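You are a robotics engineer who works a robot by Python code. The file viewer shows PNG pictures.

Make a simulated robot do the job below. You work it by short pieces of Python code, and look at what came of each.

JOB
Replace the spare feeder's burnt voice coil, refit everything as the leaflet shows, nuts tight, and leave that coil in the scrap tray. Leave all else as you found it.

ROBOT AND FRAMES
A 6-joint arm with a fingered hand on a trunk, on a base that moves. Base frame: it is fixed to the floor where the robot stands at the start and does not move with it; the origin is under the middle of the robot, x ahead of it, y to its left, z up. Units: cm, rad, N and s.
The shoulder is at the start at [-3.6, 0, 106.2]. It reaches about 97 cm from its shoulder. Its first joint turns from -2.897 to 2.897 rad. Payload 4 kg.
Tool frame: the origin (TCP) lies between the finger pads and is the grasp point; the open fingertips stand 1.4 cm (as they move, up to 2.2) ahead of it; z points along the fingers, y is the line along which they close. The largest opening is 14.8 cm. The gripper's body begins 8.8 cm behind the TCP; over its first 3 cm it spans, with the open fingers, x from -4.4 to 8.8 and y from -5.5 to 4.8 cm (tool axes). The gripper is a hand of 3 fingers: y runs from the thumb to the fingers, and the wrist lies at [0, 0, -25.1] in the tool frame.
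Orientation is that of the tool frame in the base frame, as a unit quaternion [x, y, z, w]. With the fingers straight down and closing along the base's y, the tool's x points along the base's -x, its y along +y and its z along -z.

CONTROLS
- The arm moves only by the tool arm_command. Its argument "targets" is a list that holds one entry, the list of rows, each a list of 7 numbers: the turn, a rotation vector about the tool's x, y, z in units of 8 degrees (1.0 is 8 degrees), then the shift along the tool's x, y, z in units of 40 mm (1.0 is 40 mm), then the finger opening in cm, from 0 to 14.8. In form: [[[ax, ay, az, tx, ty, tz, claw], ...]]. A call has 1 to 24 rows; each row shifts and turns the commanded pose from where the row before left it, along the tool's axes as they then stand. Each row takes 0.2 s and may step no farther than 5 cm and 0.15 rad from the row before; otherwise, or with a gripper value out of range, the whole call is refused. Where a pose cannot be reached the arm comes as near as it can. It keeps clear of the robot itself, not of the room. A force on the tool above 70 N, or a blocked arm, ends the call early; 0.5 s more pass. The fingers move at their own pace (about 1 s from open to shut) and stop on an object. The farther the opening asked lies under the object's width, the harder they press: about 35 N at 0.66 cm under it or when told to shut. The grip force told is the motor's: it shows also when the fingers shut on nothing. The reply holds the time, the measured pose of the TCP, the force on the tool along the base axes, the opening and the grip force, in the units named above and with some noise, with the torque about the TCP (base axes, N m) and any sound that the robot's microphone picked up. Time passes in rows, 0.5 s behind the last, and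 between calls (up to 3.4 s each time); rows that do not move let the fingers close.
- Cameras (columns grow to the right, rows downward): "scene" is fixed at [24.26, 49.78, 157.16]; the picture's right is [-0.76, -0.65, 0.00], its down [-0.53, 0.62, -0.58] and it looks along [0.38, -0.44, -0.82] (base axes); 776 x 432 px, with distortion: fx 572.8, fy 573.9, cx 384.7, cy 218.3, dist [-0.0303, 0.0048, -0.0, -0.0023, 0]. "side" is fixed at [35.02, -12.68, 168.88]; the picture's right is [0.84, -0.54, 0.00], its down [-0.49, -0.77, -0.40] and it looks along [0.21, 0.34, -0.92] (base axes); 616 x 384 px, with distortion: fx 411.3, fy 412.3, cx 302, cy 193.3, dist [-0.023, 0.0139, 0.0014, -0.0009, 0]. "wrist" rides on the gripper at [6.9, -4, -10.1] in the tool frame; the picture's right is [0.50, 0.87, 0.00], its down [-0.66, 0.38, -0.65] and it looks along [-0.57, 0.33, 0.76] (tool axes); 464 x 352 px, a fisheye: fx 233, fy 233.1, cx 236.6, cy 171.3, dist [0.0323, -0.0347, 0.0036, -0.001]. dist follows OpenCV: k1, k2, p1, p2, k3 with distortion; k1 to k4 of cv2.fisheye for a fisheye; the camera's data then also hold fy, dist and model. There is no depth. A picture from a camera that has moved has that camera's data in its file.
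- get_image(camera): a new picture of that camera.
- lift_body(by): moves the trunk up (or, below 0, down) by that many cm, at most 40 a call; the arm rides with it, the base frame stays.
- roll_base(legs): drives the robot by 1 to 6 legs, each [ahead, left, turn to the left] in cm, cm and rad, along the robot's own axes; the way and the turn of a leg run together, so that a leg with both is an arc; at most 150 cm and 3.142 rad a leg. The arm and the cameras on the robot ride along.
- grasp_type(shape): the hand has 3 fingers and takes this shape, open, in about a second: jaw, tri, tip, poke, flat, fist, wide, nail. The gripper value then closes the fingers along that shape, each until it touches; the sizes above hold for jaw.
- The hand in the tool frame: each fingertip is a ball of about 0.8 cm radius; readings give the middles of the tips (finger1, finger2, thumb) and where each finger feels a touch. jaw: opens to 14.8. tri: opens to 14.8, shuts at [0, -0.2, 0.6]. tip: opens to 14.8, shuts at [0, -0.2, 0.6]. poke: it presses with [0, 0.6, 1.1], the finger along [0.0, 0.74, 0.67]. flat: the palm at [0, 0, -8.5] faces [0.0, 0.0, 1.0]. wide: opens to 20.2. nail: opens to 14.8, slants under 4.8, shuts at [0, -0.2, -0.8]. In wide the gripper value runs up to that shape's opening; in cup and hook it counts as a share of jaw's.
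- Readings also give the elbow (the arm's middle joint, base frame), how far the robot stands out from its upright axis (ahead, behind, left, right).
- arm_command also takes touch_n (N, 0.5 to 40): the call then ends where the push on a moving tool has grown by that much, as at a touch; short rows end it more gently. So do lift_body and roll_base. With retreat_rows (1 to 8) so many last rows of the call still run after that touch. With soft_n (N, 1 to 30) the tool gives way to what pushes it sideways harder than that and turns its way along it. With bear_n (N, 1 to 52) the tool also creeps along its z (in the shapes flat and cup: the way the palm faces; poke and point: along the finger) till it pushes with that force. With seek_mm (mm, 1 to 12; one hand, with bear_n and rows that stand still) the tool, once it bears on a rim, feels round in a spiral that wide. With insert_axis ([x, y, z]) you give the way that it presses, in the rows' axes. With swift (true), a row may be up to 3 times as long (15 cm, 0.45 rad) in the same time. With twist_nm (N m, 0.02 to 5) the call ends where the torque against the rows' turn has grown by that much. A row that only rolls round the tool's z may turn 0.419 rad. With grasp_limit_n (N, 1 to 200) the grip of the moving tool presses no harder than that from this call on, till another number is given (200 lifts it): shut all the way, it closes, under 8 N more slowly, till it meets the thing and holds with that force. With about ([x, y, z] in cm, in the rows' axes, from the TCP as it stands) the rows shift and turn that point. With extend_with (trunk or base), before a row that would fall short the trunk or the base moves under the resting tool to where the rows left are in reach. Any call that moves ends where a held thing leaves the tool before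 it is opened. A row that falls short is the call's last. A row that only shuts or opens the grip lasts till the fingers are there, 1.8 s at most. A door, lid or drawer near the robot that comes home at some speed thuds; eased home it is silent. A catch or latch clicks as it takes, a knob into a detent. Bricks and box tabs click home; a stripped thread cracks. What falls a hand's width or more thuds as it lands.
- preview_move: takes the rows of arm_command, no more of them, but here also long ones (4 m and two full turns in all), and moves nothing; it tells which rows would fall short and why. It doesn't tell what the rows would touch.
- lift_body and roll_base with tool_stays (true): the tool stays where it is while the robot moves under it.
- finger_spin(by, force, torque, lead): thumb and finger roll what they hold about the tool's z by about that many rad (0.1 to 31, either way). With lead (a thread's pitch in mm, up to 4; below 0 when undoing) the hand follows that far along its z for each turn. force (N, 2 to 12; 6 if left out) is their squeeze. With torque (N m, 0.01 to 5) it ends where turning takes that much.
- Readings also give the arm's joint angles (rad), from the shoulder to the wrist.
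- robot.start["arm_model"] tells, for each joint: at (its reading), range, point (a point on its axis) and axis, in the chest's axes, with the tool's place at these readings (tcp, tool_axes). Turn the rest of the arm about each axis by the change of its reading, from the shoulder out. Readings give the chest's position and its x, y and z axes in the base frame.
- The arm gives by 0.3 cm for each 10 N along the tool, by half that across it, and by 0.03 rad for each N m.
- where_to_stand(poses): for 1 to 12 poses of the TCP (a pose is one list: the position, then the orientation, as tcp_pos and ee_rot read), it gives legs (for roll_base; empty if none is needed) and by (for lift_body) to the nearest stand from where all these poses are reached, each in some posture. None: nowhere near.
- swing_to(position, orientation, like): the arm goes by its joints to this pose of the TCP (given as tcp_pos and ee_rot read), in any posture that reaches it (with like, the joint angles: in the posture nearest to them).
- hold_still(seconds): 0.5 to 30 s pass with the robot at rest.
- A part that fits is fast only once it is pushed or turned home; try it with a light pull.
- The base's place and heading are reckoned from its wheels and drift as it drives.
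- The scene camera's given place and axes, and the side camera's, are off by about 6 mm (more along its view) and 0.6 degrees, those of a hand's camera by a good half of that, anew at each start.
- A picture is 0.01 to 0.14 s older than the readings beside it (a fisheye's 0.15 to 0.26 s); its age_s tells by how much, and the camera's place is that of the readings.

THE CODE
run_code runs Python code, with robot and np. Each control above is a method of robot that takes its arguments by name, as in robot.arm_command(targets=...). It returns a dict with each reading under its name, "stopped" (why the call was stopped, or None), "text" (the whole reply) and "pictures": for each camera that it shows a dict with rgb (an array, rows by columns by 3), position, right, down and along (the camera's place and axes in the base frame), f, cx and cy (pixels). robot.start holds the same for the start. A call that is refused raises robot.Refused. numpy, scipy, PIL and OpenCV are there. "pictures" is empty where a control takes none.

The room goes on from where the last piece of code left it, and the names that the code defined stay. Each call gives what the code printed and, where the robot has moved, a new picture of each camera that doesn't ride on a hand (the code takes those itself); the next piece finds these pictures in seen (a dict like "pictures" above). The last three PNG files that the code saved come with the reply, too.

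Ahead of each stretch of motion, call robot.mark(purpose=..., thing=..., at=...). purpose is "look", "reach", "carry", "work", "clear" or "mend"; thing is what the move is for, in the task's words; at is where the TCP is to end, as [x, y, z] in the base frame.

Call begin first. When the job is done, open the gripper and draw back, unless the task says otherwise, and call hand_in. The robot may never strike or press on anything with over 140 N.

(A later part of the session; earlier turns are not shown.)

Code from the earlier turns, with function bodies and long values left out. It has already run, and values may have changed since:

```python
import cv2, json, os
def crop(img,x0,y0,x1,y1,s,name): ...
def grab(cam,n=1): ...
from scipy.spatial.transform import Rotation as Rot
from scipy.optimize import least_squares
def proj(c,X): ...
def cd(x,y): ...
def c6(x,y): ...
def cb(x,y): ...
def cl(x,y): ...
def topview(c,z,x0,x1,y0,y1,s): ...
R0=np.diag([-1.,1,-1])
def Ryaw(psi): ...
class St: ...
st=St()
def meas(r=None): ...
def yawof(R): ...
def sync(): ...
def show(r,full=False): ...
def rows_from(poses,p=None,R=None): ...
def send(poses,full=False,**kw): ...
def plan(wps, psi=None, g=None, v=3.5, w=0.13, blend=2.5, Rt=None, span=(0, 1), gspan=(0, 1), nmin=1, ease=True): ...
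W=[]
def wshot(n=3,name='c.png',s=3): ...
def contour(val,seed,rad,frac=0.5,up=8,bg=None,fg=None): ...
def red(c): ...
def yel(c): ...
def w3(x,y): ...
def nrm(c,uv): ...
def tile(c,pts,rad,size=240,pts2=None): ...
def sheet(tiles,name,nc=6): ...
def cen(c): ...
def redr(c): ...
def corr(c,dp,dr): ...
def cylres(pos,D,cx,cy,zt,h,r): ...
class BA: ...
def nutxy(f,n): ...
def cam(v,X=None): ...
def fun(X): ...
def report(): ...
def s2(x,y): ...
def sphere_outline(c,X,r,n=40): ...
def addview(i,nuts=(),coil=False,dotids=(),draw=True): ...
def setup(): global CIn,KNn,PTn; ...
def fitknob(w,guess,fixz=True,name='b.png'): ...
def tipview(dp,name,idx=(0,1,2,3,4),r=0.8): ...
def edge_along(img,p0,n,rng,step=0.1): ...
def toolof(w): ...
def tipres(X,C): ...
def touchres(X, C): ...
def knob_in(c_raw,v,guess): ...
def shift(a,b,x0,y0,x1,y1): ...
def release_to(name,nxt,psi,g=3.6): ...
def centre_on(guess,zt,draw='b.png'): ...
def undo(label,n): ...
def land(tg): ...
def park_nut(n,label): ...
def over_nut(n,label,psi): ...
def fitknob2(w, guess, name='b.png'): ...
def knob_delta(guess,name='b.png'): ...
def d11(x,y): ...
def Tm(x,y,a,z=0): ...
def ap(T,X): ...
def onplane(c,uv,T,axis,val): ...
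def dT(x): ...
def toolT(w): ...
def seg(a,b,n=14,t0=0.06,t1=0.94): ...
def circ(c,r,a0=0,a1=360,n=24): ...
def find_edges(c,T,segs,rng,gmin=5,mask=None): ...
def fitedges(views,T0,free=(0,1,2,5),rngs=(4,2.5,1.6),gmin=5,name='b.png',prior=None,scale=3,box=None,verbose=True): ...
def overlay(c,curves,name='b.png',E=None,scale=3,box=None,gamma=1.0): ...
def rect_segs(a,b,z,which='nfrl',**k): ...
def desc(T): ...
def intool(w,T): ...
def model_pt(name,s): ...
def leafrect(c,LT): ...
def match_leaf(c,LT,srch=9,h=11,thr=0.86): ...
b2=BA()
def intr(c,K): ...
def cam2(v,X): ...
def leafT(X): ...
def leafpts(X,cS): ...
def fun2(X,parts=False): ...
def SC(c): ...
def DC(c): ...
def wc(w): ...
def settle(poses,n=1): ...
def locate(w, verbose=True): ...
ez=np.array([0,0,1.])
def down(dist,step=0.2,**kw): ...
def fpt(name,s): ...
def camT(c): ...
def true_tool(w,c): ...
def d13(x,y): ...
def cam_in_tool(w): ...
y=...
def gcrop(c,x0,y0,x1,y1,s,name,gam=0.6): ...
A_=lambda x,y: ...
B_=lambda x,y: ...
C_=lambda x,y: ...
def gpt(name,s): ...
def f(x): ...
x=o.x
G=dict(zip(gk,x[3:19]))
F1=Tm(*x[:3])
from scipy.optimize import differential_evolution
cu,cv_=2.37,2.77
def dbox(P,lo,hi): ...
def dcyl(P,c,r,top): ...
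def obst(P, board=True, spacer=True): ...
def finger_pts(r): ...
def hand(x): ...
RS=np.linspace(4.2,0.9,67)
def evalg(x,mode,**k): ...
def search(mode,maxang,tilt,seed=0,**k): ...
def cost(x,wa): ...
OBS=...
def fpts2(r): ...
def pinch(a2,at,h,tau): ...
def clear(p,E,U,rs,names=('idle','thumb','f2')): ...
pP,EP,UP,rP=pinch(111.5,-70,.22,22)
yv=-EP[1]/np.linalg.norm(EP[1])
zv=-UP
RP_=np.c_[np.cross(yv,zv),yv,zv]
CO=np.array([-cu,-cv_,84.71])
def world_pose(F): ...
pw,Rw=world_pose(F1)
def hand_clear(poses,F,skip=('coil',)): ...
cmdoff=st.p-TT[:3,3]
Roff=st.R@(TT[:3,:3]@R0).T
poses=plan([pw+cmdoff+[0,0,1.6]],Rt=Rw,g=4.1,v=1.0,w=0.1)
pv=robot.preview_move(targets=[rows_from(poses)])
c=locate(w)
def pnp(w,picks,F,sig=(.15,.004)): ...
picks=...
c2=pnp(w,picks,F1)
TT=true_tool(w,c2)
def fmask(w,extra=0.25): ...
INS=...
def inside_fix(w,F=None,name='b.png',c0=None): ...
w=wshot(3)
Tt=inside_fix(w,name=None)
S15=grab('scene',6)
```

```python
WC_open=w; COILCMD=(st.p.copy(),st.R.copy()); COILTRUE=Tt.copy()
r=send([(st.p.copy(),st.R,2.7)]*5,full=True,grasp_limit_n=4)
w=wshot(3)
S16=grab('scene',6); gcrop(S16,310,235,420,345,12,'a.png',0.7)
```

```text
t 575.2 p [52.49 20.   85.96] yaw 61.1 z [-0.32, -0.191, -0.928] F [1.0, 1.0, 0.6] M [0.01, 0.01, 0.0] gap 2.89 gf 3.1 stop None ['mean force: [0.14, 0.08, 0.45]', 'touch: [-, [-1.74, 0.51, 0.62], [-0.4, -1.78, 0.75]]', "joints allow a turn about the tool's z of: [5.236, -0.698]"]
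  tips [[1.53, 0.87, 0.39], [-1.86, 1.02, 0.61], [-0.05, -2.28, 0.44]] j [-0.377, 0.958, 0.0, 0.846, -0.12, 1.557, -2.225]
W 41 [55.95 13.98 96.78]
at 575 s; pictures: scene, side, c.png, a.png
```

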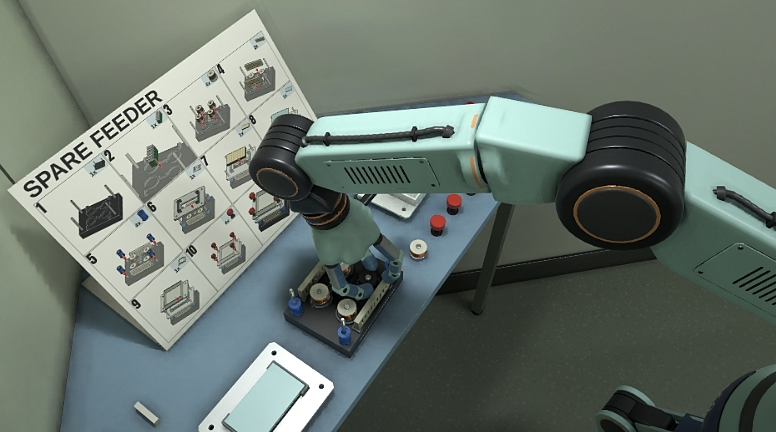

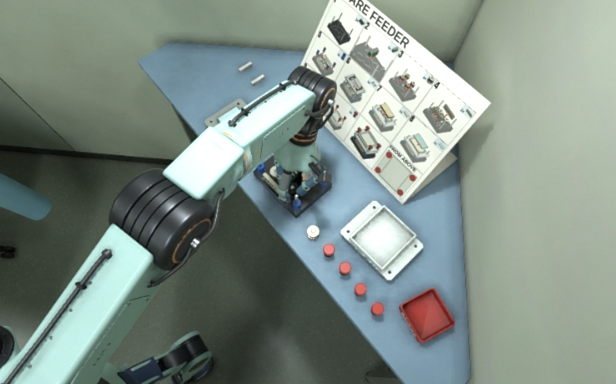

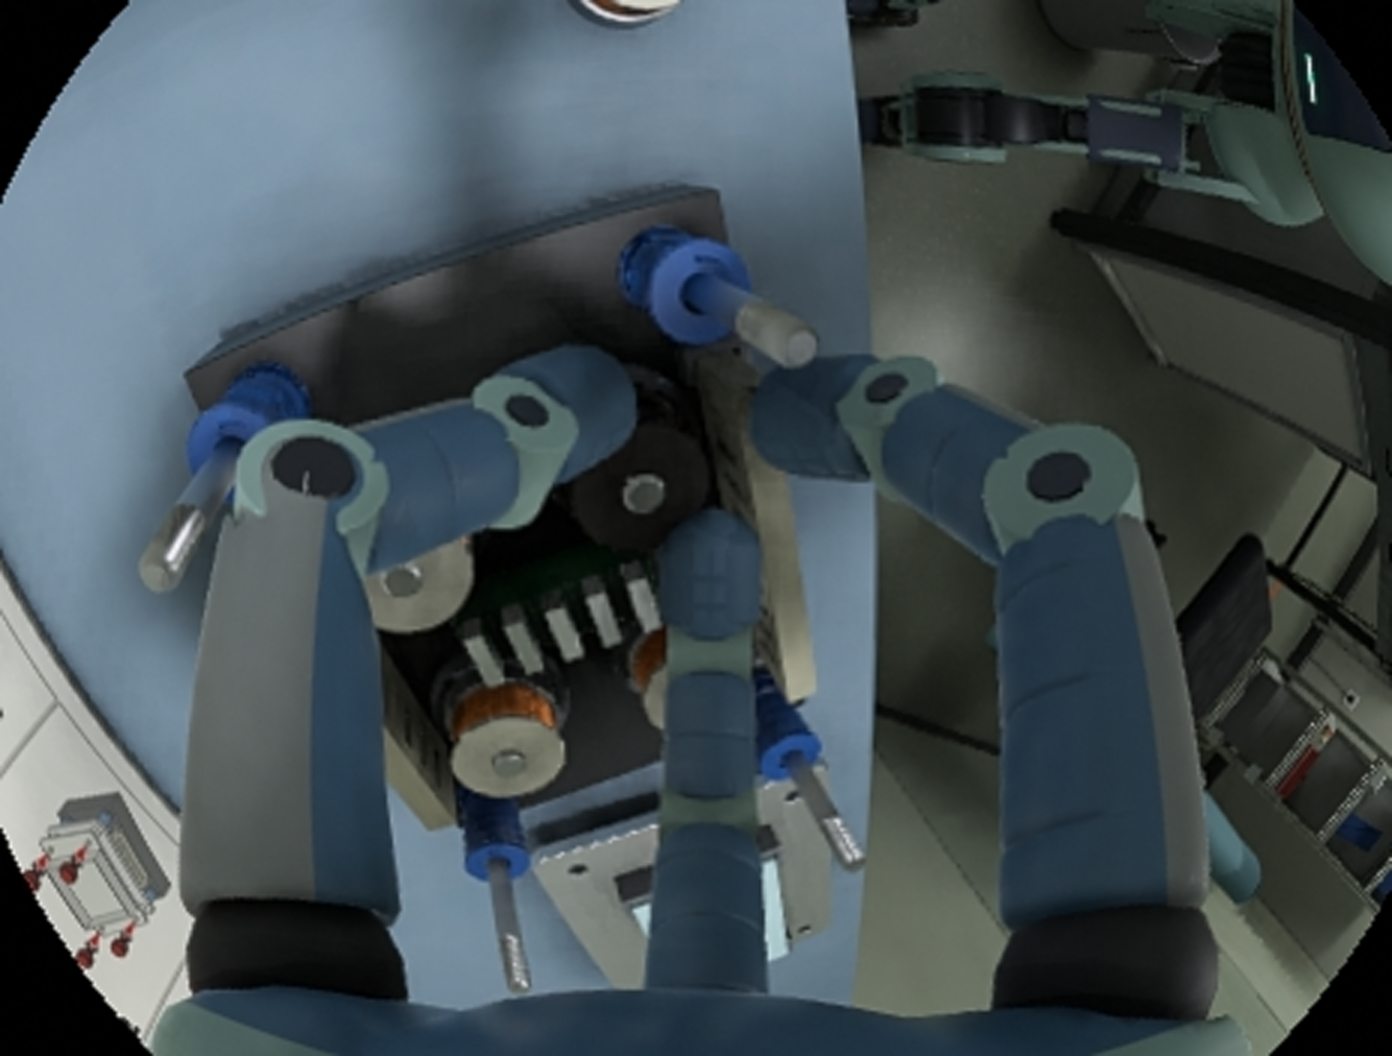

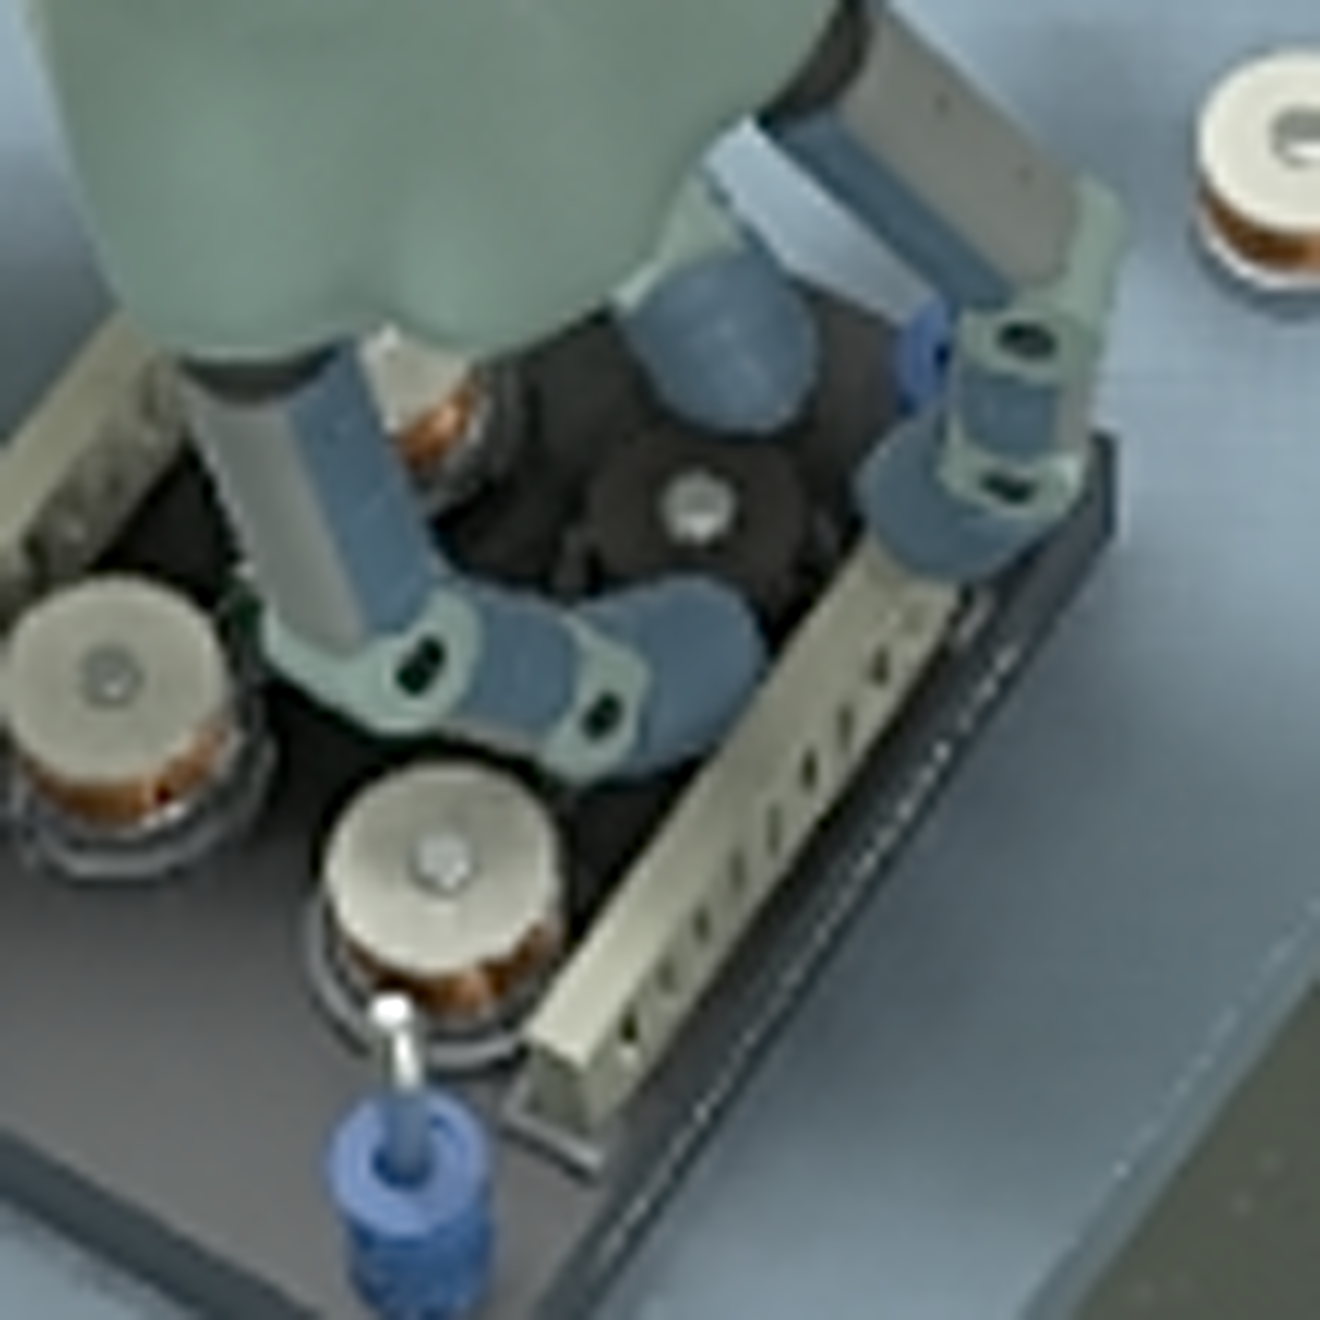

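```python
SCRAP=np.mean([b2.x[k] for k in('scr1','scr2','scr3','scr4')],0); print(SCRAP)
robot.mark(purpose='carry',thing='burnt voice coil',at=[SCRAP[0]-0.8,SCRAP[1]-0.5,84.0])
p=st.p.copy()
r=send(settle([(p+ez*z,st.R,2.7) for z in (0.15,0.4,0.7,1.0)],2),full=True,touch_n=3)
w=wshot(3); WC_lift=w
S17=grab('scene',6); gcrop(S17,310,235,420,345,12,'a.png',0.7)
```

```text
[ 61.963 -17.101  82.14 ]
t 576.6 p [52.38 20.03 86.67] yaw 61.1 z [-0.32, -0.191, -0.928] F [-0.4, -0.8, -0.1] M [-0.02, 0.03, 0.01] gap 2.53 gf 0.1 stop stopped in row 5: the held thing left the tool; the commanded pose is now the measured one ["joints allow a turn about the tool's z of: [5.236, -0.698]", 'stopped in row 5: the held thing left the tool; the commanded pose is now the measured one']
  tips [[1.79, 0.95, 0.66], [-1.86, 1.02, 0.61], [0.01, -2.1, 0.61]] j [-0.377, 0.949, 0.0, 0.843, -0.12, 1.567, -2.227]
W 42 [56.01 13.94 97.4 ]
at 577 s; pictures: scene, side, c.png, a.png
```

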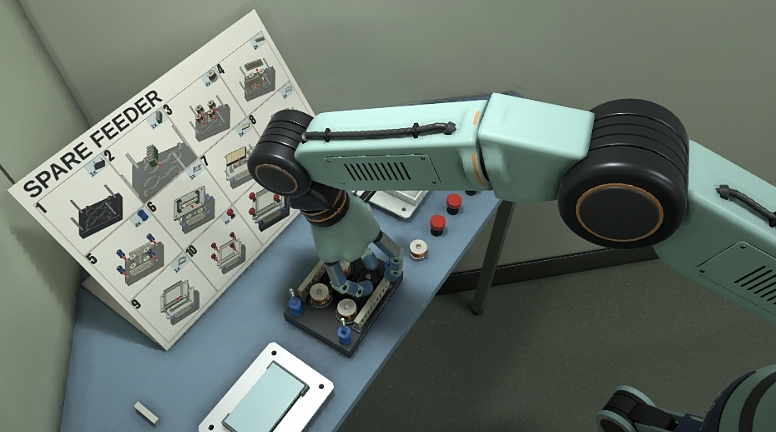

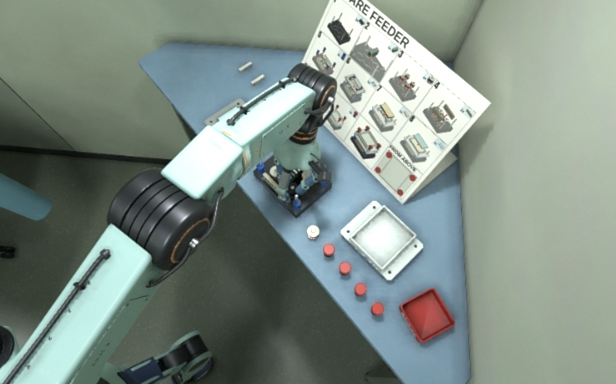

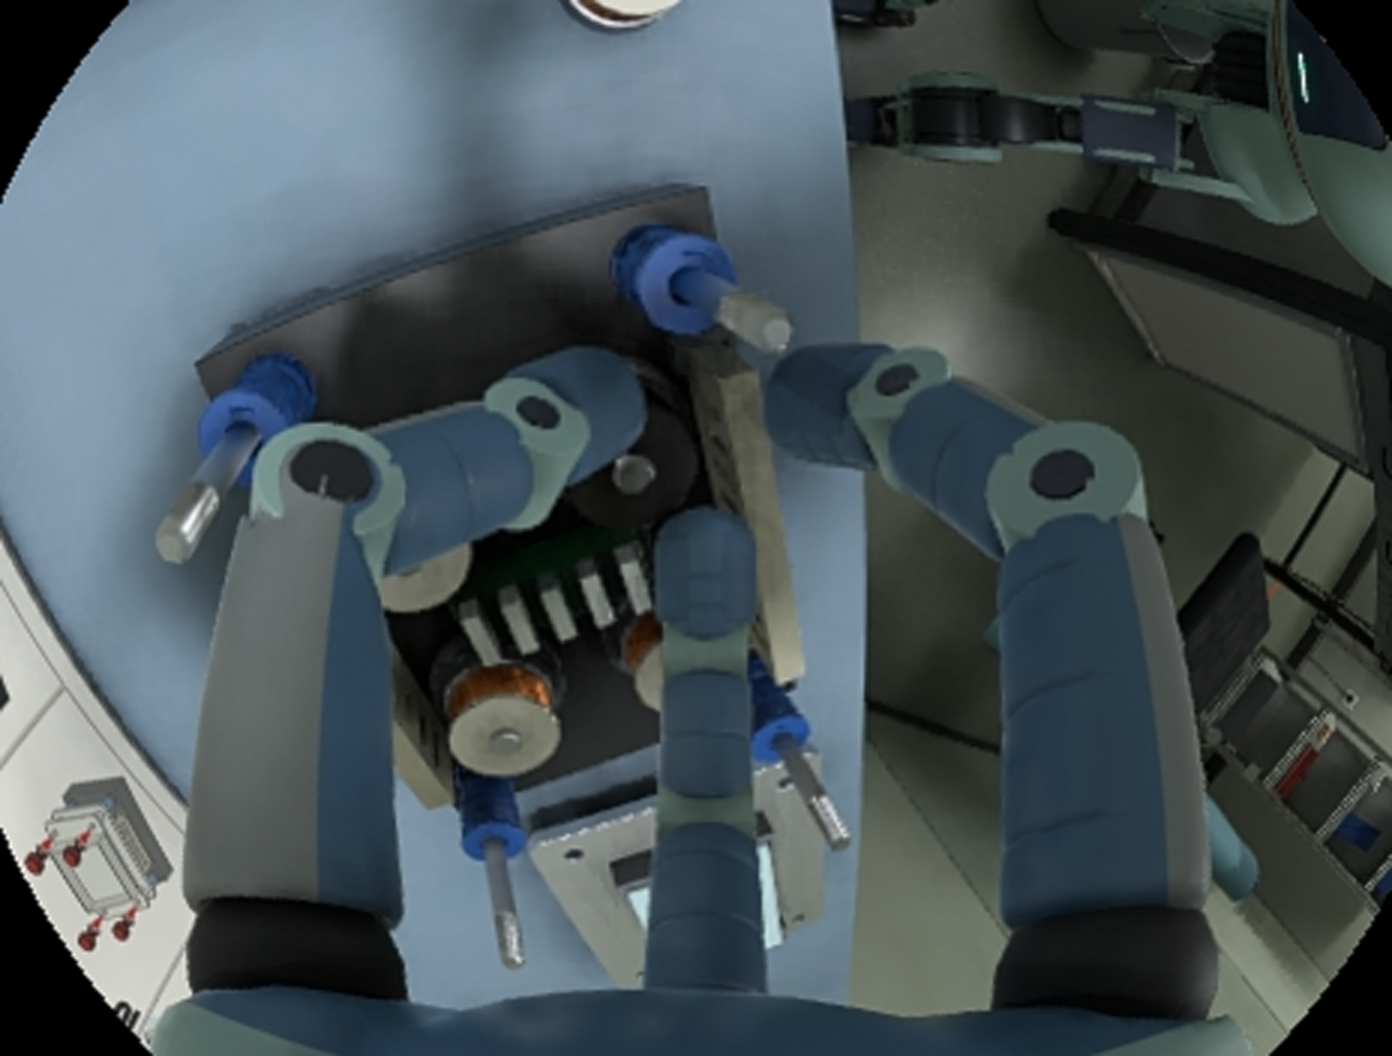

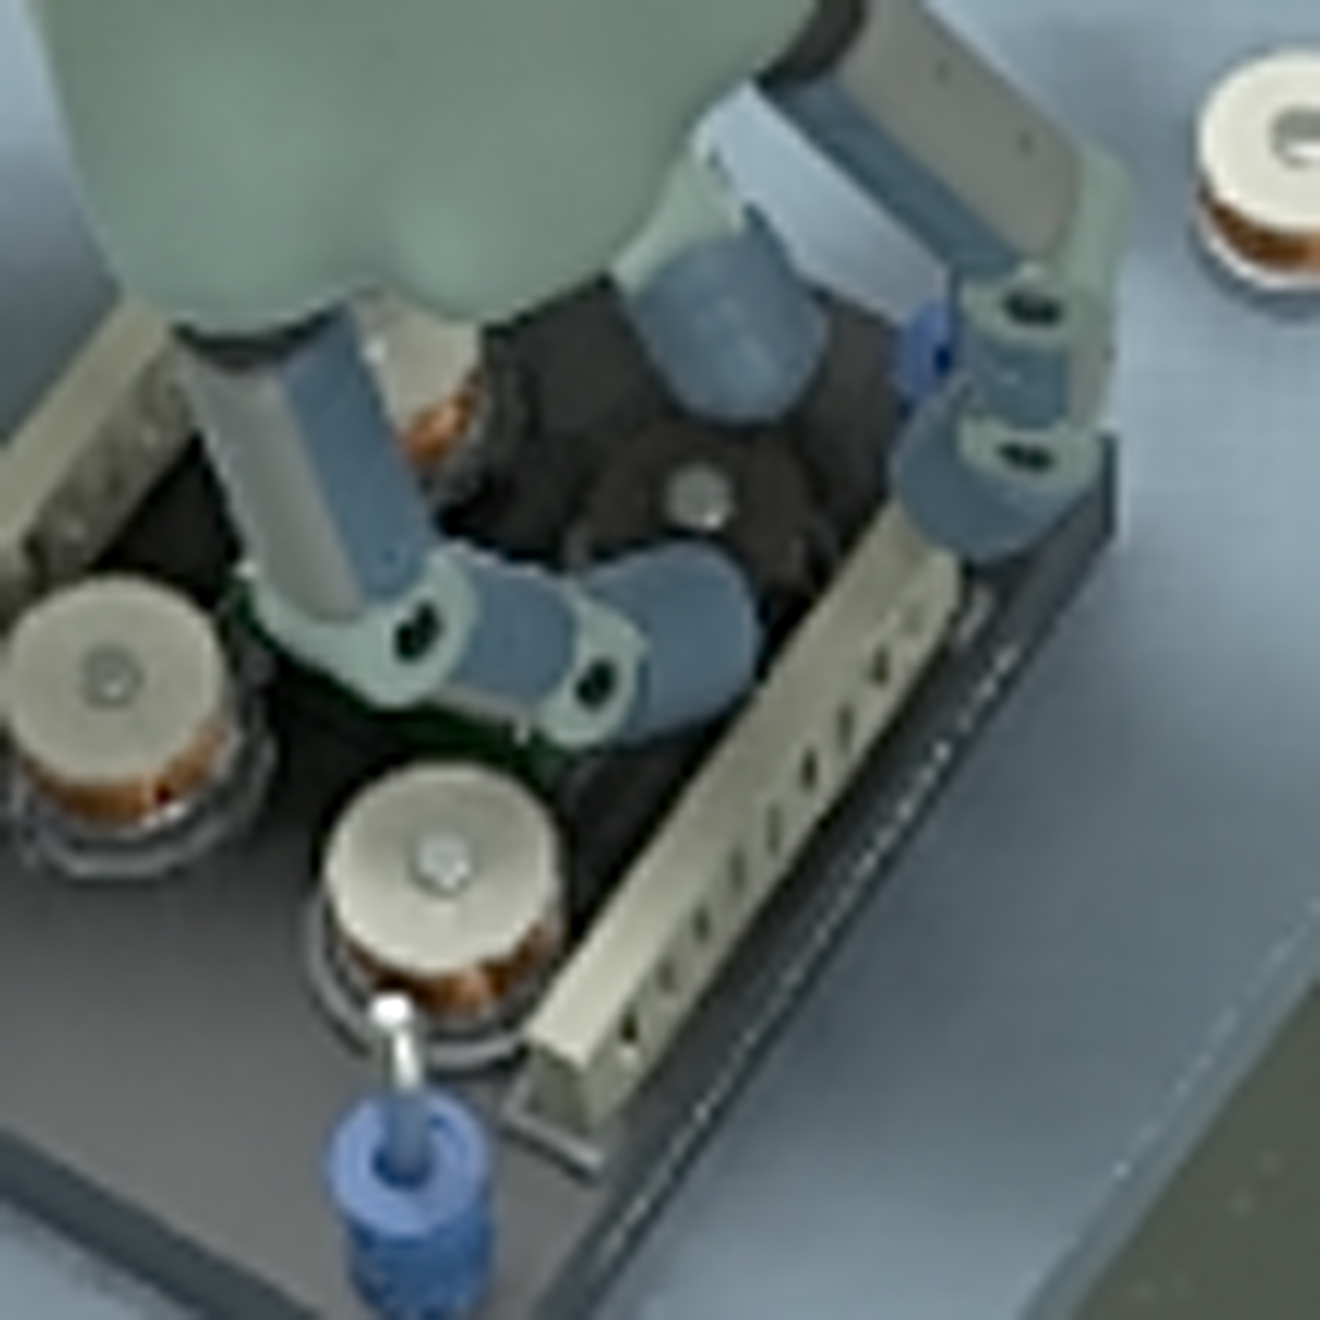

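```python
Tf=np.linalg.inv(F1)@COILTRUE@np.diag([-1.,1,-1,1])
for n,q in dict(f2tip=[-1.86,1.02,.61],f2c=[-1.74,.51,.62],thtip=[-.05,-2.28,.44],thc=[-.4,-1.78,.75],idle=[1.53,.87,.39]).items(): print(n,ap(Tf,q)-CO)
print([fitv for fitv in [inside_fix(W[42],name=None)[:3,3]]])
RAD=0.85
def evalg(x,mode,**k):
    p,E,U=hand(x); tips=p+RS[:,None,None]*E[None]-0.6*U
    d=dcyl(tips,np.zeros(2),1.35,0)-0.63; rc=[];C=[];N=[];H=[]
    idx=[0,1,2] if mode==3 else [1,2]
    for i in idx:
        j=np.argmax(d[:,i]<0)
        if j==0: return None
        r=np.interp(0,[d[j,i],d[j-1,i]],[RS[j],RS[j-1]]); t=p+r*E[i]-.6*U; q=np.r_[t[:2]/np.linalg.norm(t[:2])*min(1.35,np.linalg.norm(t[:2])),min(t[2],0)]
        rc.append(r);C.append(q);N.append((q-t)/np.linalg.norm(q-t));H.append(t[2])
    r0=max(rc)+0.35; cl=9
    for i in range(3):
        lo=rc[idx.index(i)] if i in idx else min(rc)-0.9
        for r in np.linspace(lo,r0,4):
            fp_=finger_pts(r); P=p+fp_[:,:1]*E[i]+fp_[:,1:]*U; rad=np.linspace(RAD,1.05,len(P))
            cl=min(cl,(obst(np.vstack([P,P+[0,0,1.],P+[0,0,2.]]),**k)-np.tile(rad,3)).min())
            if i not in idx: cl=min(cl,(dcyl(P,np.zeros(2),1.35,0)-rad).min())
    C=np.array(C);N=np.array(N)
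    if mode==2:
        l=(C[1]-C[0])/np.linalg.norm(C[1]-C[0]); ang=np.degrees(np.arccos([N[0]@l,-N[1]@l]).max())
    else:
        n=np.cross(C[1]-C[0],C[2]-C[0]); n/=np.linalg.norm(n); a=np.sort(np.arctan2(C[:,1],C[:,0])); gap=np.degrees(np.diff(np.r_[a,a[0]+2*np.pi]).max())
        ang=np.degrees(np.arcsin(np.abs(N@n)).max())+max(0,gap-165)
    return cl,ang,r0,rc,C,np.array(H)
def search(mode,maxang,tilt,hmax,seed=0,th=None,**k):
    def cost(x):
        e=evalg(x,mode,**k)
        if e is None: return 20
        hh=e[5].max() if mode==2 else np.sort(e[5])[1]
        return -e[0]+0.1*max(0,e[1]-maxang)+0.1*np.hypot(x[4],x[5])+3*max(0,hh-hmax)
    o=differential_evolution(cost,[(-2.2,2.2),(-2.2,2.2),(-.6,2.2),th or (0,2*np.pi if mode==2 else 2.1),(-tilt,tilt),(-tilt,tilt)],seed=seed,maxiter=80,popsize=12,tol=1e-4,polish=False)
    e=evalg(o.x,mode,**k); print(mode,k,'x',o.x[:3],'th %.0f'%np.degrees(o.x[3]),'tilt',np.degrees(o.x[4:]).round(1),'clear %.2f ang %.0f r0 %.2f'%e[:3],np.round(e[3],2),'dirs',np.degrees(np.arctan2(e[4][:,1],e[4][:,0])).round(0),'h',e[5].round(2)); return o.x
x3=search(3,22,0.55,-0.25); x3b=search(3,22,0.55,-0.25,seed=5); x2=search(2,10,0.65,-0.3,th=(3,4)); x2b=search(2,10,0.65,-0.3,seed=2,th=(-.5,1))
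```

```text
f2tip [-0.787  1.6    0.209]
f2c [-0.482  1.18   0.142]
thtip [ 0.677 -1.869  0.33 ]
thc [ 0.399 -1.323  0.024]
idle [-2.545 -1.019  1.477]
  seg res [(0, 14, 0.04), (1, 11, -0.02), (2, 4, -0.33), (3, 4, -0.08), (4, 24, 0.01), (6, 4, 0.2), (7, 7, 0.2), (8, 5, -0.54), (9, 6, 0.14), (10, 10, -0.06), (11, 2, -0.19)]
[array([52.432, 19.905, 86.633])]
3 {} x [-0.165 -0.609  0.474] th 100 tilt [-19.   17.5] clear -0.10 ang 21 r0 3.06 [2.71 1.12 1.82] dirs [ 118. -128.  -48.] h [-0.78  0.42 -0.37]
3 {} x [-0.105 -0.677  0.489] th 98 tilt [-17.2  18.3] clear -0.09 ang 21 r0 3.14 [2.79 1.11 1.71] dirs [ 114. -127.  -51.] h [-0.74  0.41 -0.36]
2 {} x [-0.263 -0.421  0.82 ] th 216 tilt [-18.2  27.9] clear 0.15 ang 5 r0 2.81 [2.1  2.46] dirs [-52. 118.] h [-0.3 -0.3]
2 {} x [ 1.161 -0.204  0.598] th 11 tilt [  5.3 -17.4] clear -0.10 ang 6 r0 3.08 [2.73 1.78] dirs [101. -66.] h [-0.31 -0.3 ]
at 577 s; pictures: none, as the robot has not moved
```

```python
def fpts2(r):
    a=np.array([r,-.6]);b=np.array([r+1.0,1.25]);c=np.array([r+2.95,3.9]);d=np.array([3.8,9.0]); t=np.linspace(0,1,9)[:,None]
    return np.vstack([a+(b-a)*t,b+(c-b)*t,c+(d-c)*t]),np.r_[np.linspace(.85,.95,9),np.linspace(.95,1.1,9),np.full(9,1.1)]
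def pinch(a2,at,h,tau,roll=0):
    rr=1.35+0.63; t2=np.array([rr*np.cos(np.radians(a2)),rr*np.sin(np.radians(a2)),h+roll]); tt=np.array([rr*np.cos(np.radians(at)),rr*np.sin(np.radians(at)),h-roll])
    l=t2-tt; r=np.linalg.norm(l)/np.sqrt(3); l/=np.linalg.norm(l); d=np.array([-l[1],l[0],0]); d/=np.linalg.norm(d); up=np.cross(l,d); tau=np.radians(tau)
    E0=d*np.cos(tau)+up*np.sin(tau); U=-d*np.sin(tau)+up*np.cos(tau); p=(t2+tt)/2+r/2*E0+.6*U
    return p,np.array([E0,-.5*E0-.866*l,-.5*E0+.866*l]),U,r
for a2,at,h,tau,ro in [(116,-64,-.28,28,0),(116,-70,-.28,30,0),(116,-70,-.28,33,0),(117,-76,-.28,33,0),(118,-76,-.25,35,0),(117,-70,-.28,32,.08),(119,-64,-.25,31,0)]:
    p,E,U,r=pinch(a2,at,h,tau,ro); print(a2,at,h,tau,'p',p,'r %.2f'%r); clear(p,E,U,[(r+.35,r,1.8,1.45),(r+.35,r),(r+.35,r)])
```

```text
116 -64 -0.28 28 p [-0.654 -0.319  0.786] r 2.29
     idle {'board': -0.15, 'NRsp': 0.77, 'coil': 0.48}
     thumb {'FRrod': -0.04}
     f2 {'term': 0.07, 'NLcoil': 0.3, 'board': 0.31}
116 -70 -0.28 30 p [-0.729 -0.31   0.81 ] r 2.28
     idle {'board': -0.07, 'coil': 0.57}
     thumb {'FRrod': -0.02}
     f2 {'term': -0.01, 'NLcoil': 0.28, 'board': 0.31}
116 -70 -0.28 33 p [-0.676 -0.287  0.845] r 2.28
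     idle {'board': 0.04, 'coil': 0.61}
     thumb {'FRrod': -0.14}
     f2 {'term': -0.07, 'NLcoil': 0.21, 'board': 0.31}
117 -76 -0.28 33 p [-0.796 -0.298  0.842] r 2.27
     idle {'board': 0.04, 'coil': 0.69}
     thumb {'FRrod': -0.08}
     f2 {'term': -0.09, 'NLcoil': 0.25, 'board': 0.28}
118 -76 -0.25 35 p [-0.772 -0.296  0.892] r 2.27
     idle {'board': 0.14, 'coil': 0.74}
     thumb {'FRrod': -0.15}
     f2 {'term': -0.08, 'NLcoil': 0.22, 'board': 0.25}
117 -70 -0.28 32 p [-0.689 -0.349  0.833] r 2.28
     idle {'board': 0.0, 'coil': 0.61}
     thumb {'FRrod': -0.2}
     f2 {'term': 0.04, 'NLcoil': 0.36, 'board': 0.28}
119 -64 -0.25 31 p [-0.641 -0.334  0.853] r 2.29
     idle {'board': -0.0, 'NRsp': 0.8, 'coil': 0.58}
     thumb {'FRrod': -0.08}
     f2 {'term': 0.13, 'NLcoil': 0.27, 'board': 0.21}
at 577 s; pictures: none, as the robot has not moved
```

```python
for a2,at,h,tau in [(115,-66,-.1,25),(116,-66,-.12,26),(116,-70,-.12,26),(116,-74,-.12,25)]:
    p,E,U,r=pinch(a2,at,h,tau); print(a2,at,h,tau,'p',p,'r %.2f'%r); clear(p,E,U,[(r+.35,r,1.8,1.5),(r+.35,r),(r+.35,r)])
pP,EP,UP,rP=pinch(116,-68,-.12,26)
yv=-EP[1]/np.linalg.norm(EP[1]); zv=-UP; RP_=np.c_[np.cross(yv,zv),yv,zv]
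pw,Rw=world_pose(F1); Tt=inside_fix(W[42],name=None); print(pw,Tt[:3,3],st.p)
# the commanded pose was reset to the measured one: track from the true pose
st.p=Tt[:3,3].copy(); st.R=COILCMD[1].copy()
robot.mark(purpose='mend',thing='burnt voice coil',at=list(pw))
p0=st.p.copy(); Rm_=st.R@Rot.from_rotvec(Rot.from_matrix(st.R.T@Rw).as_rotvec()/2).as_matrix()
poses=[(p0,st.R,3.75),((p0+np.r_[pw[:2],p0[2]])/2,Rm_,3.75),(np.r_[pw[:2],p0[2]-.15],Rw,3.75),(pw+[0,0,.55],Rw,3.75),(pw+[0,0,.3],Rw,3.75)]
r=send(settle(poses,2),full=True,touch_n=3)
w=wshot(3); Tt=inside_fix(w,name=None); print(Tt[:3,3],pw,Rot.from_matrix((Tt[:3,:3]@R0)@Rw.T).as_rotvec())
```

```text
115 -66 -0.1 25 p [-0.728 -0.332  0.927] r 2.29
     idle {'board': -0.07, 'coil': 0.62}
     thumb {'FRrod': 0.12}
     f2 {'term': 0.16, 'NLcoil': 0.5, 'board': 0.34}
116 -66 -0.12 26 p [-0.724 -0.338  0.92 ] r 2.29
     idle {'board': -0.05, 'coil': 0.63}
     thumb {'FRrod': 0.08}
     f2 {'term': 0.17, 'NLcoil': 0.47, 'board': 0.31}
116 -70 -0.12 26 p [-0.798 -0.339  0.92 ] r 2.28
     idle {'board': -0.05, 'coil': 0.68}
     thumb {'FRrod': 0.17}
     f2 {'term': 0.14, 'NLcoil': 0.49, 'board': 0.31}
116 -74 -0.12 25 p [-0.888 -0.341  0.905] r 2.28
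     idle {'board': -0.09, 'coil': 0.72}
     thumb {'FRrod': 0.34}
     f2 {'term': 0.13, 'NLcoil': 0.53, 'board': 0.31}
  seg res [(0, 14, 0.04), (1, 11, -0.02), (2, 4, -0.33), (3, 4, -0.08), (4, 24, 0.01), (6, 4, 0.2), (7, 7, 0.2), (8, 5, -0.54), (9, 6, 0.14), (10, 10, -0.06), (11, 2, -0.19)]
[52.569 19.925 85.63 ] [52.432 19.905 86.633] [52.38 20.03 86.67]
t 578.3 p [52.49 19.97 85.92] yaw 64.2 z [-0.363, -0.244, -0.899] F [-0.6, 0.0, 0.4] M [0.04, 0.03, -0.01] gap 3.65 gf 0.0 stop None ['mean force: [0.29, -0.06, -0.09]', "joints allow a turn about the tool's z of: [5.236, -0.698]"]
  tips [[2.34, 1.3, 0.61], [-2.3, 1.31, 0.58], [-0.01, -2.67, 0.55]] j [-0.387, 1.044, 0.0, 0.689, -0.152, 1.691, -2.278]
W 43 [57.   14.71 96.87]
  seg res [(0, 18, 0.04), (1, 13, 0.07), (2, 4, -0.51), (3, 4, -0.08), (4, 24, 0.13), (5, 3, -0.5), (6, 8, 0.01), (7, 7, 0.32), (8, 6, -0.34), (9, 5, 0.17), (10, 10, -0.17), (11, 1, -0.4)]
[52.545 19.947 85.973] [52.569 19.925 85.63 ] [ 0.003  0.    -0.001]
at 578 s; pictures: scene, side, c.png
```

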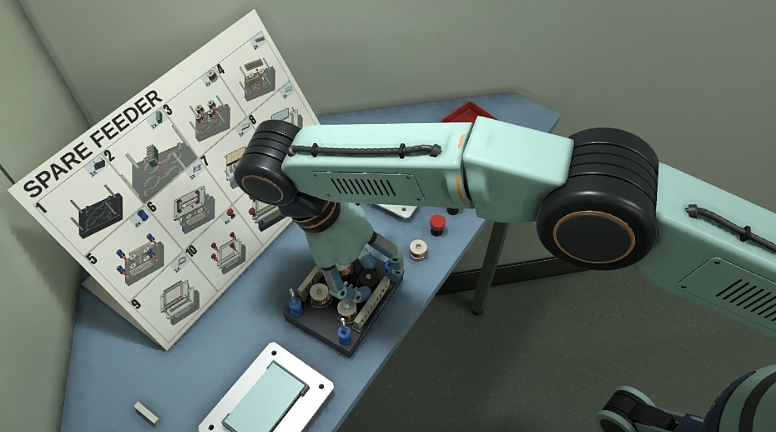

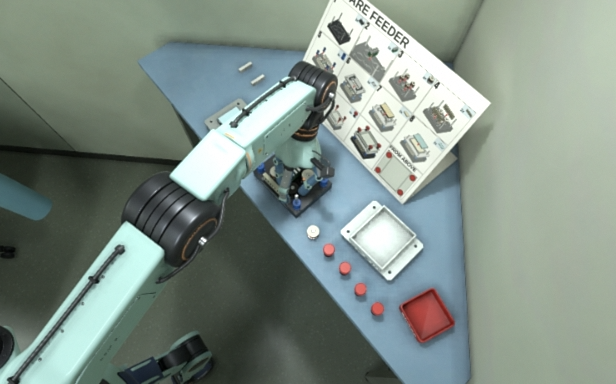

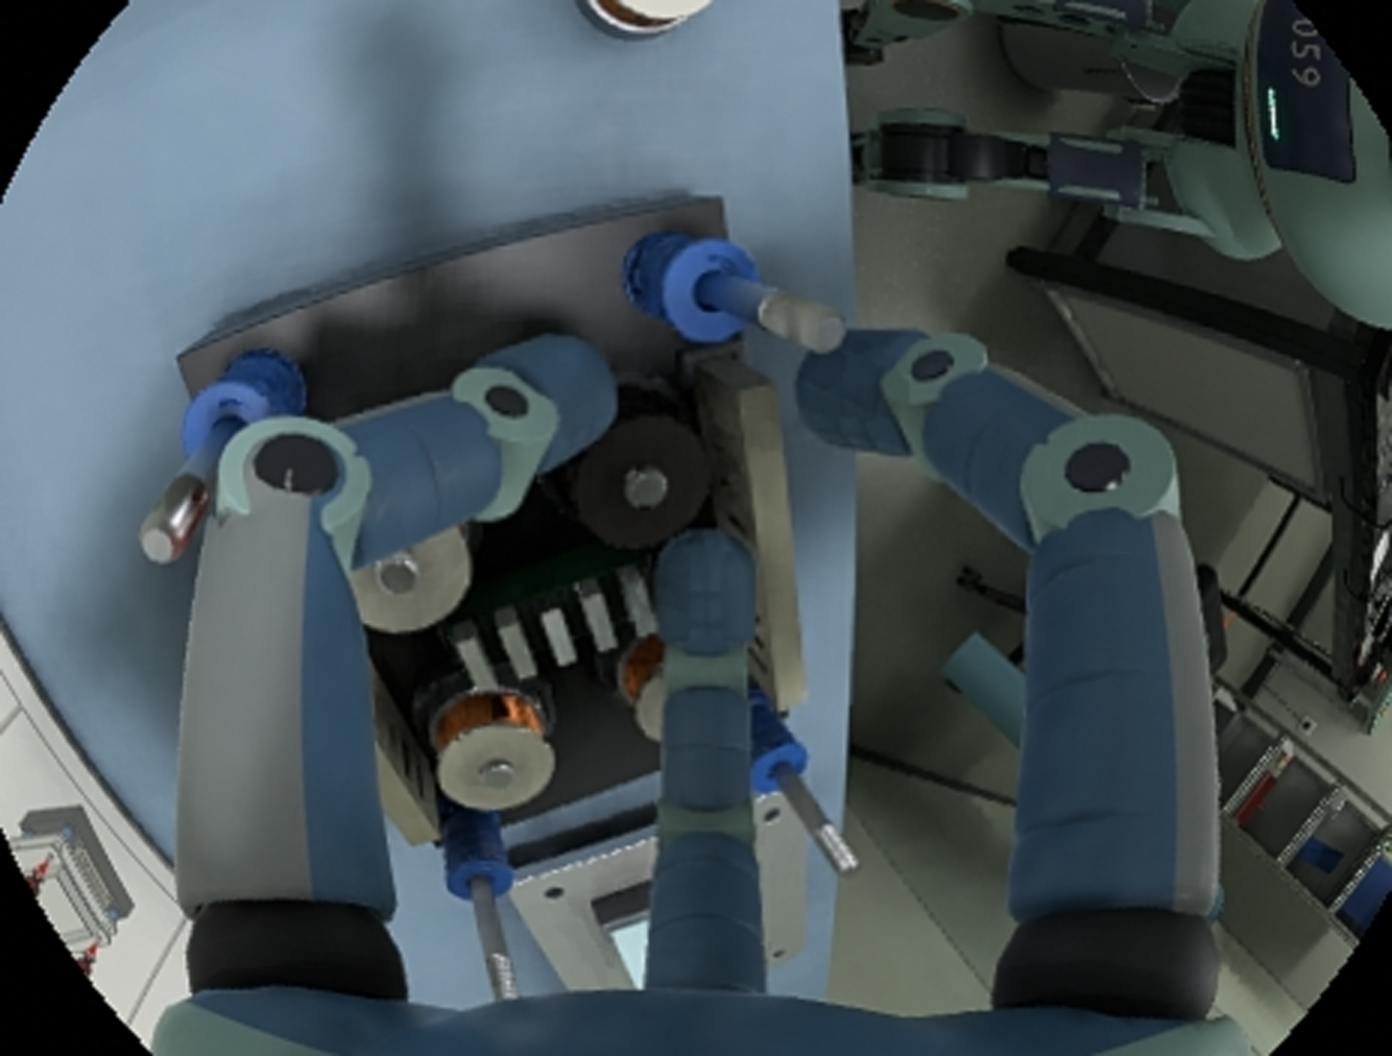

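```python
import inspect
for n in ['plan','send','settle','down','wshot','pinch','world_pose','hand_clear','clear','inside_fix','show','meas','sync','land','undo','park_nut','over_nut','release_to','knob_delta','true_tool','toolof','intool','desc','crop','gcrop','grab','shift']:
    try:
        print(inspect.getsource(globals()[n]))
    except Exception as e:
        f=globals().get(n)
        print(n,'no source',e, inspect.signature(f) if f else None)
print(st.p,st.g,pw,Rw)
```

```text
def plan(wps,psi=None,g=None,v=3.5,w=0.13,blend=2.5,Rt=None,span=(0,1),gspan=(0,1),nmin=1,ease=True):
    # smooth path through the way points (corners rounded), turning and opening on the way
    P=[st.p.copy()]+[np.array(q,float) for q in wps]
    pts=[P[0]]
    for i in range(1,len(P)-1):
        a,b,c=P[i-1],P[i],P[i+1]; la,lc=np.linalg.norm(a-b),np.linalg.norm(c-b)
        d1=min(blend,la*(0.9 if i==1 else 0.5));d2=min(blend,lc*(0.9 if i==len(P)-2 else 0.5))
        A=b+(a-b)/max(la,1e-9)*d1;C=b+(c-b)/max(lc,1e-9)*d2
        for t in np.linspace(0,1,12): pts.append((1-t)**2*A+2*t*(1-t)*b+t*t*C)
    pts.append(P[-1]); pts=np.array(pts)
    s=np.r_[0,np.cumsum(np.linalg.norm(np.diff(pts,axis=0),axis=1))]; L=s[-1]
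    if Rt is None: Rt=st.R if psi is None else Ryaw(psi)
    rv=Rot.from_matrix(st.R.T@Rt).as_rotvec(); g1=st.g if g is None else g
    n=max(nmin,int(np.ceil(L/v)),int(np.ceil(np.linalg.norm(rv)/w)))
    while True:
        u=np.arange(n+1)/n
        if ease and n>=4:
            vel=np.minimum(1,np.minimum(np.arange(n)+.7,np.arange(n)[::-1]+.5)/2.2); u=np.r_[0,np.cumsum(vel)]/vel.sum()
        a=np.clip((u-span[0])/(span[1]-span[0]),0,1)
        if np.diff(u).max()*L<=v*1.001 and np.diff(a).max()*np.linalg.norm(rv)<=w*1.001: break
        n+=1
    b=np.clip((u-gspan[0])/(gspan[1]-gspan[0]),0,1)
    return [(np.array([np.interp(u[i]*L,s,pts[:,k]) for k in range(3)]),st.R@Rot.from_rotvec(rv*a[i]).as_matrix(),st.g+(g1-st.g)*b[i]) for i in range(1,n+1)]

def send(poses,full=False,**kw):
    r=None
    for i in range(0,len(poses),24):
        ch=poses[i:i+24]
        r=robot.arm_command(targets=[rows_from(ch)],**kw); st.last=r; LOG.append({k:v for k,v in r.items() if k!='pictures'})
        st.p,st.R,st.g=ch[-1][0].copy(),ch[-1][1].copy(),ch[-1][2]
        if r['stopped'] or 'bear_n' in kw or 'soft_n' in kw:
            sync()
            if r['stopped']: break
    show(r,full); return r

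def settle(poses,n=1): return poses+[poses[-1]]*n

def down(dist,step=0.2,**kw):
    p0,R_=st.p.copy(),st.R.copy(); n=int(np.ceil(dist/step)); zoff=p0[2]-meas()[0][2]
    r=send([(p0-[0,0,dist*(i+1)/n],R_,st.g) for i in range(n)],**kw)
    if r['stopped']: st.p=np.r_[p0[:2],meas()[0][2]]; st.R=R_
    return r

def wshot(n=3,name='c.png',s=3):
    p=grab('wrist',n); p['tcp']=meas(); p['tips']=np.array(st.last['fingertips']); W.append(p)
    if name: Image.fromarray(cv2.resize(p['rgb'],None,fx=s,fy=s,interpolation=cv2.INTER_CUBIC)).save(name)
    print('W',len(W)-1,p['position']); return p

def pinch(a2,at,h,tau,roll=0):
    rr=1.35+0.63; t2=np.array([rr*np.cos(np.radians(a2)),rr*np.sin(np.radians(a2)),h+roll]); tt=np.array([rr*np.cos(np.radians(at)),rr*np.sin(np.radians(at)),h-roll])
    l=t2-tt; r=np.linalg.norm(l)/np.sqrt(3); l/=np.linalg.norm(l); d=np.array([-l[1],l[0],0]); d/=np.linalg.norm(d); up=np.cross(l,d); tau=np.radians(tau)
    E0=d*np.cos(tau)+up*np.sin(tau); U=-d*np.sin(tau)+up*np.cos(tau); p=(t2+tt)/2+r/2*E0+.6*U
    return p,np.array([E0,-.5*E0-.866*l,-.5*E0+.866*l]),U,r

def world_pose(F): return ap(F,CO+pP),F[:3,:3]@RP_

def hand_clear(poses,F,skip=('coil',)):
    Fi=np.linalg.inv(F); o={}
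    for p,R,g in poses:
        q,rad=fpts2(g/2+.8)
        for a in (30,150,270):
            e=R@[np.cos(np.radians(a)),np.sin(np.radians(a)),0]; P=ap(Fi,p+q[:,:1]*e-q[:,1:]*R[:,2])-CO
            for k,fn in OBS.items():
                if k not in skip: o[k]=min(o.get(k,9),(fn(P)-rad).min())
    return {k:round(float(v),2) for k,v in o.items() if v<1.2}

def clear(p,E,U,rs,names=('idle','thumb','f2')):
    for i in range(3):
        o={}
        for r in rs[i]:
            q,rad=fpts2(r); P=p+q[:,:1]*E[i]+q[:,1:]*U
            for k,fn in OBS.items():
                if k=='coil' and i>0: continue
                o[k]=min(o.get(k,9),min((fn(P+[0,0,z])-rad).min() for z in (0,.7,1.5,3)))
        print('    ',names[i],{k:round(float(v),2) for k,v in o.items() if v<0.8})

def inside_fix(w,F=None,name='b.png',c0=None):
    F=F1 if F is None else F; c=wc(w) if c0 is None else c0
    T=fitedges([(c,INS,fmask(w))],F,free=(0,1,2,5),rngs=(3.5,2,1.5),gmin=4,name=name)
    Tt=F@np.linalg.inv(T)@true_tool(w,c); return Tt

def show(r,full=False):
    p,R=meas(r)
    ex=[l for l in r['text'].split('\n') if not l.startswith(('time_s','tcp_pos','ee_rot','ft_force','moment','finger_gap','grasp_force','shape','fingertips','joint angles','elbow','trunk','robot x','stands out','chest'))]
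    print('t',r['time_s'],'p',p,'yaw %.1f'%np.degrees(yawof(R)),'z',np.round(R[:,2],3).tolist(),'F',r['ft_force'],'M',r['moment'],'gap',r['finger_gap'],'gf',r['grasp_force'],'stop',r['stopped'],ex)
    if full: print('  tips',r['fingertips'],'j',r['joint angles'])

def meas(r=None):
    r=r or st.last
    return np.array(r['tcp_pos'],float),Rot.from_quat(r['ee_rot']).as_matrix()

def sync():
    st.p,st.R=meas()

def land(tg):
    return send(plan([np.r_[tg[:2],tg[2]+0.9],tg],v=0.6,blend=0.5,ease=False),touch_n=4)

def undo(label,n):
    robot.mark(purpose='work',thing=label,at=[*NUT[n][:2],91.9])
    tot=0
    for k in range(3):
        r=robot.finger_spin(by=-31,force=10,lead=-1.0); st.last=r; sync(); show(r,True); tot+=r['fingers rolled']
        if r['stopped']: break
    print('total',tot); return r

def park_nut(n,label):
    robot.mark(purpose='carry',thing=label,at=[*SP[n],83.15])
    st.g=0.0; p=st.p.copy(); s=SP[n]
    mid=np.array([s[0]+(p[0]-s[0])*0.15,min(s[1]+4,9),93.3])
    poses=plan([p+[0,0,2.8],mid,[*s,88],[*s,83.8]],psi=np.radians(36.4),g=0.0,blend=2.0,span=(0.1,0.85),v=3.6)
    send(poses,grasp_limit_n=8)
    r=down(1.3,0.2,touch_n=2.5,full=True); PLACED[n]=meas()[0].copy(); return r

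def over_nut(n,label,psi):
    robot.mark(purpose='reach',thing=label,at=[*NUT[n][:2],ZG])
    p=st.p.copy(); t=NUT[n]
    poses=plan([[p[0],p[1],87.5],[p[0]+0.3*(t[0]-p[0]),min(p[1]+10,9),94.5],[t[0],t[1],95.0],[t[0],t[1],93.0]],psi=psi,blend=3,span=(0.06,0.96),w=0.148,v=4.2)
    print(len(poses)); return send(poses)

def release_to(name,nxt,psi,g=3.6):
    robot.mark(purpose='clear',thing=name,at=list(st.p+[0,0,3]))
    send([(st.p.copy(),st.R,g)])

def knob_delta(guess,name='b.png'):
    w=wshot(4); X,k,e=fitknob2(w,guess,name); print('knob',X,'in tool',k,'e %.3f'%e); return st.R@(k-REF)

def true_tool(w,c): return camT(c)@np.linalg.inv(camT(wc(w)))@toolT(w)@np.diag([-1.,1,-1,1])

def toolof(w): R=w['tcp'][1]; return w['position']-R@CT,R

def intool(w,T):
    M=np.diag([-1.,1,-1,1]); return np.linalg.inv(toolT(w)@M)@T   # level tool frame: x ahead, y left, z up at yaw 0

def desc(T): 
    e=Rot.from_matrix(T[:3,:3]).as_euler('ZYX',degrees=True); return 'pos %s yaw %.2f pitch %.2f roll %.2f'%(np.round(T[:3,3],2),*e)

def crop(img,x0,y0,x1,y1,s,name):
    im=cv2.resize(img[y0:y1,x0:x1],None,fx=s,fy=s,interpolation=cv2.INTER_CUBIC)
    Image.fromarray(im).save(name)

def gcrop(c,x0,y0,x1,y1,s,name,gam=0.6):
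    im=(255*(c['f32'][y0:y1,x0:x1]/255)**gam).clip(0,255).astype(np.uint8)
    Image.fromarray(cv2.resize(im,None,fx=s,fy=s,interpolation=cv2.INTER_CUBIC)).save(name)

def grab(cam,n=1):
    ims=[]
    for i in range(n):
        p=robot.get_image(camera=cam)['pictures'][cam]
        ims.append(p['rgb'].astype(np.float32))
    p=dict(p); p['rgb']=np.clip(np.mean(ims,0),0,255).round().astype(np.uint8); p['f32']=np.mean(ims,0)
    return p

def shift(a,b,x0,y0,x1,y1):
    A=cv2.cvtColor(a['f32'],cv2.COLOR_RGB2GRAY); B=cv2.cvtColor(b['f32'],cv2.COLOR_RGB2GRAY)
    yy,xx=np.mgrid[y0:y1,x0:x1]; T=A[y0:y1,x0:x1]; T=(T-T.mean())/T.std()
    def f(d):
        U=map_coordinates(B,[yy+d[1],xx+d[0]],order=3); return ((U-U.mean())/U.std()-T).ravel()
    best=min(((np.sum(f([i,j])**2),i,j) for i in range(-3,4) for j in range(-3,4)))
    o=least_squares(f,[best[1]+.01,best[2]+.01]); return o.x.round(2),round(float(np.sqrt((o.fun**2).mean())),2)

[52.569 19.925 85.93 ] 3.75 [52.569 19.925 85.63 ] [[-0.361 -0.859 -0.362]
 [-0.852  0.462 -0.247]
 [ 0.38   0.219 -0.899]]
at 578 s; pictures: none, as the robot has not moved
```

```python
w=wshot(4,'c.png',3)
s=grab('scene',3); d=grab('side',3)
c=SC(); 
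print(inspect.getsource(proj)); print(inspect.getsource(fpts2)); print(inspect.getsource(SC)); 
print(list(OBS.keys()))
q=proj(c,np.array([ap(F1,CO)])); print(q)
x,y=q[0].astype(int); gcrop(s,x-70,y-60,x+70,y+50,7,'a.png',0.7)
q=proj(DC(),np.array([ap(F1,CO)])); print(q)
x,y=q[0].astype(int); gcrop(d,x-50,y-45,x+50,y+35,10,'b.png',0.7)
show(st.last,True)
```

```text
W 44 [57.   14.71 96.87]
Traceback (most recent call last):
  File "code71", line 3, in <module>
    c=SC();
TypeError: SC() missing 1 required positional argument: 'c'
at 578 s; pictures: c.png
```

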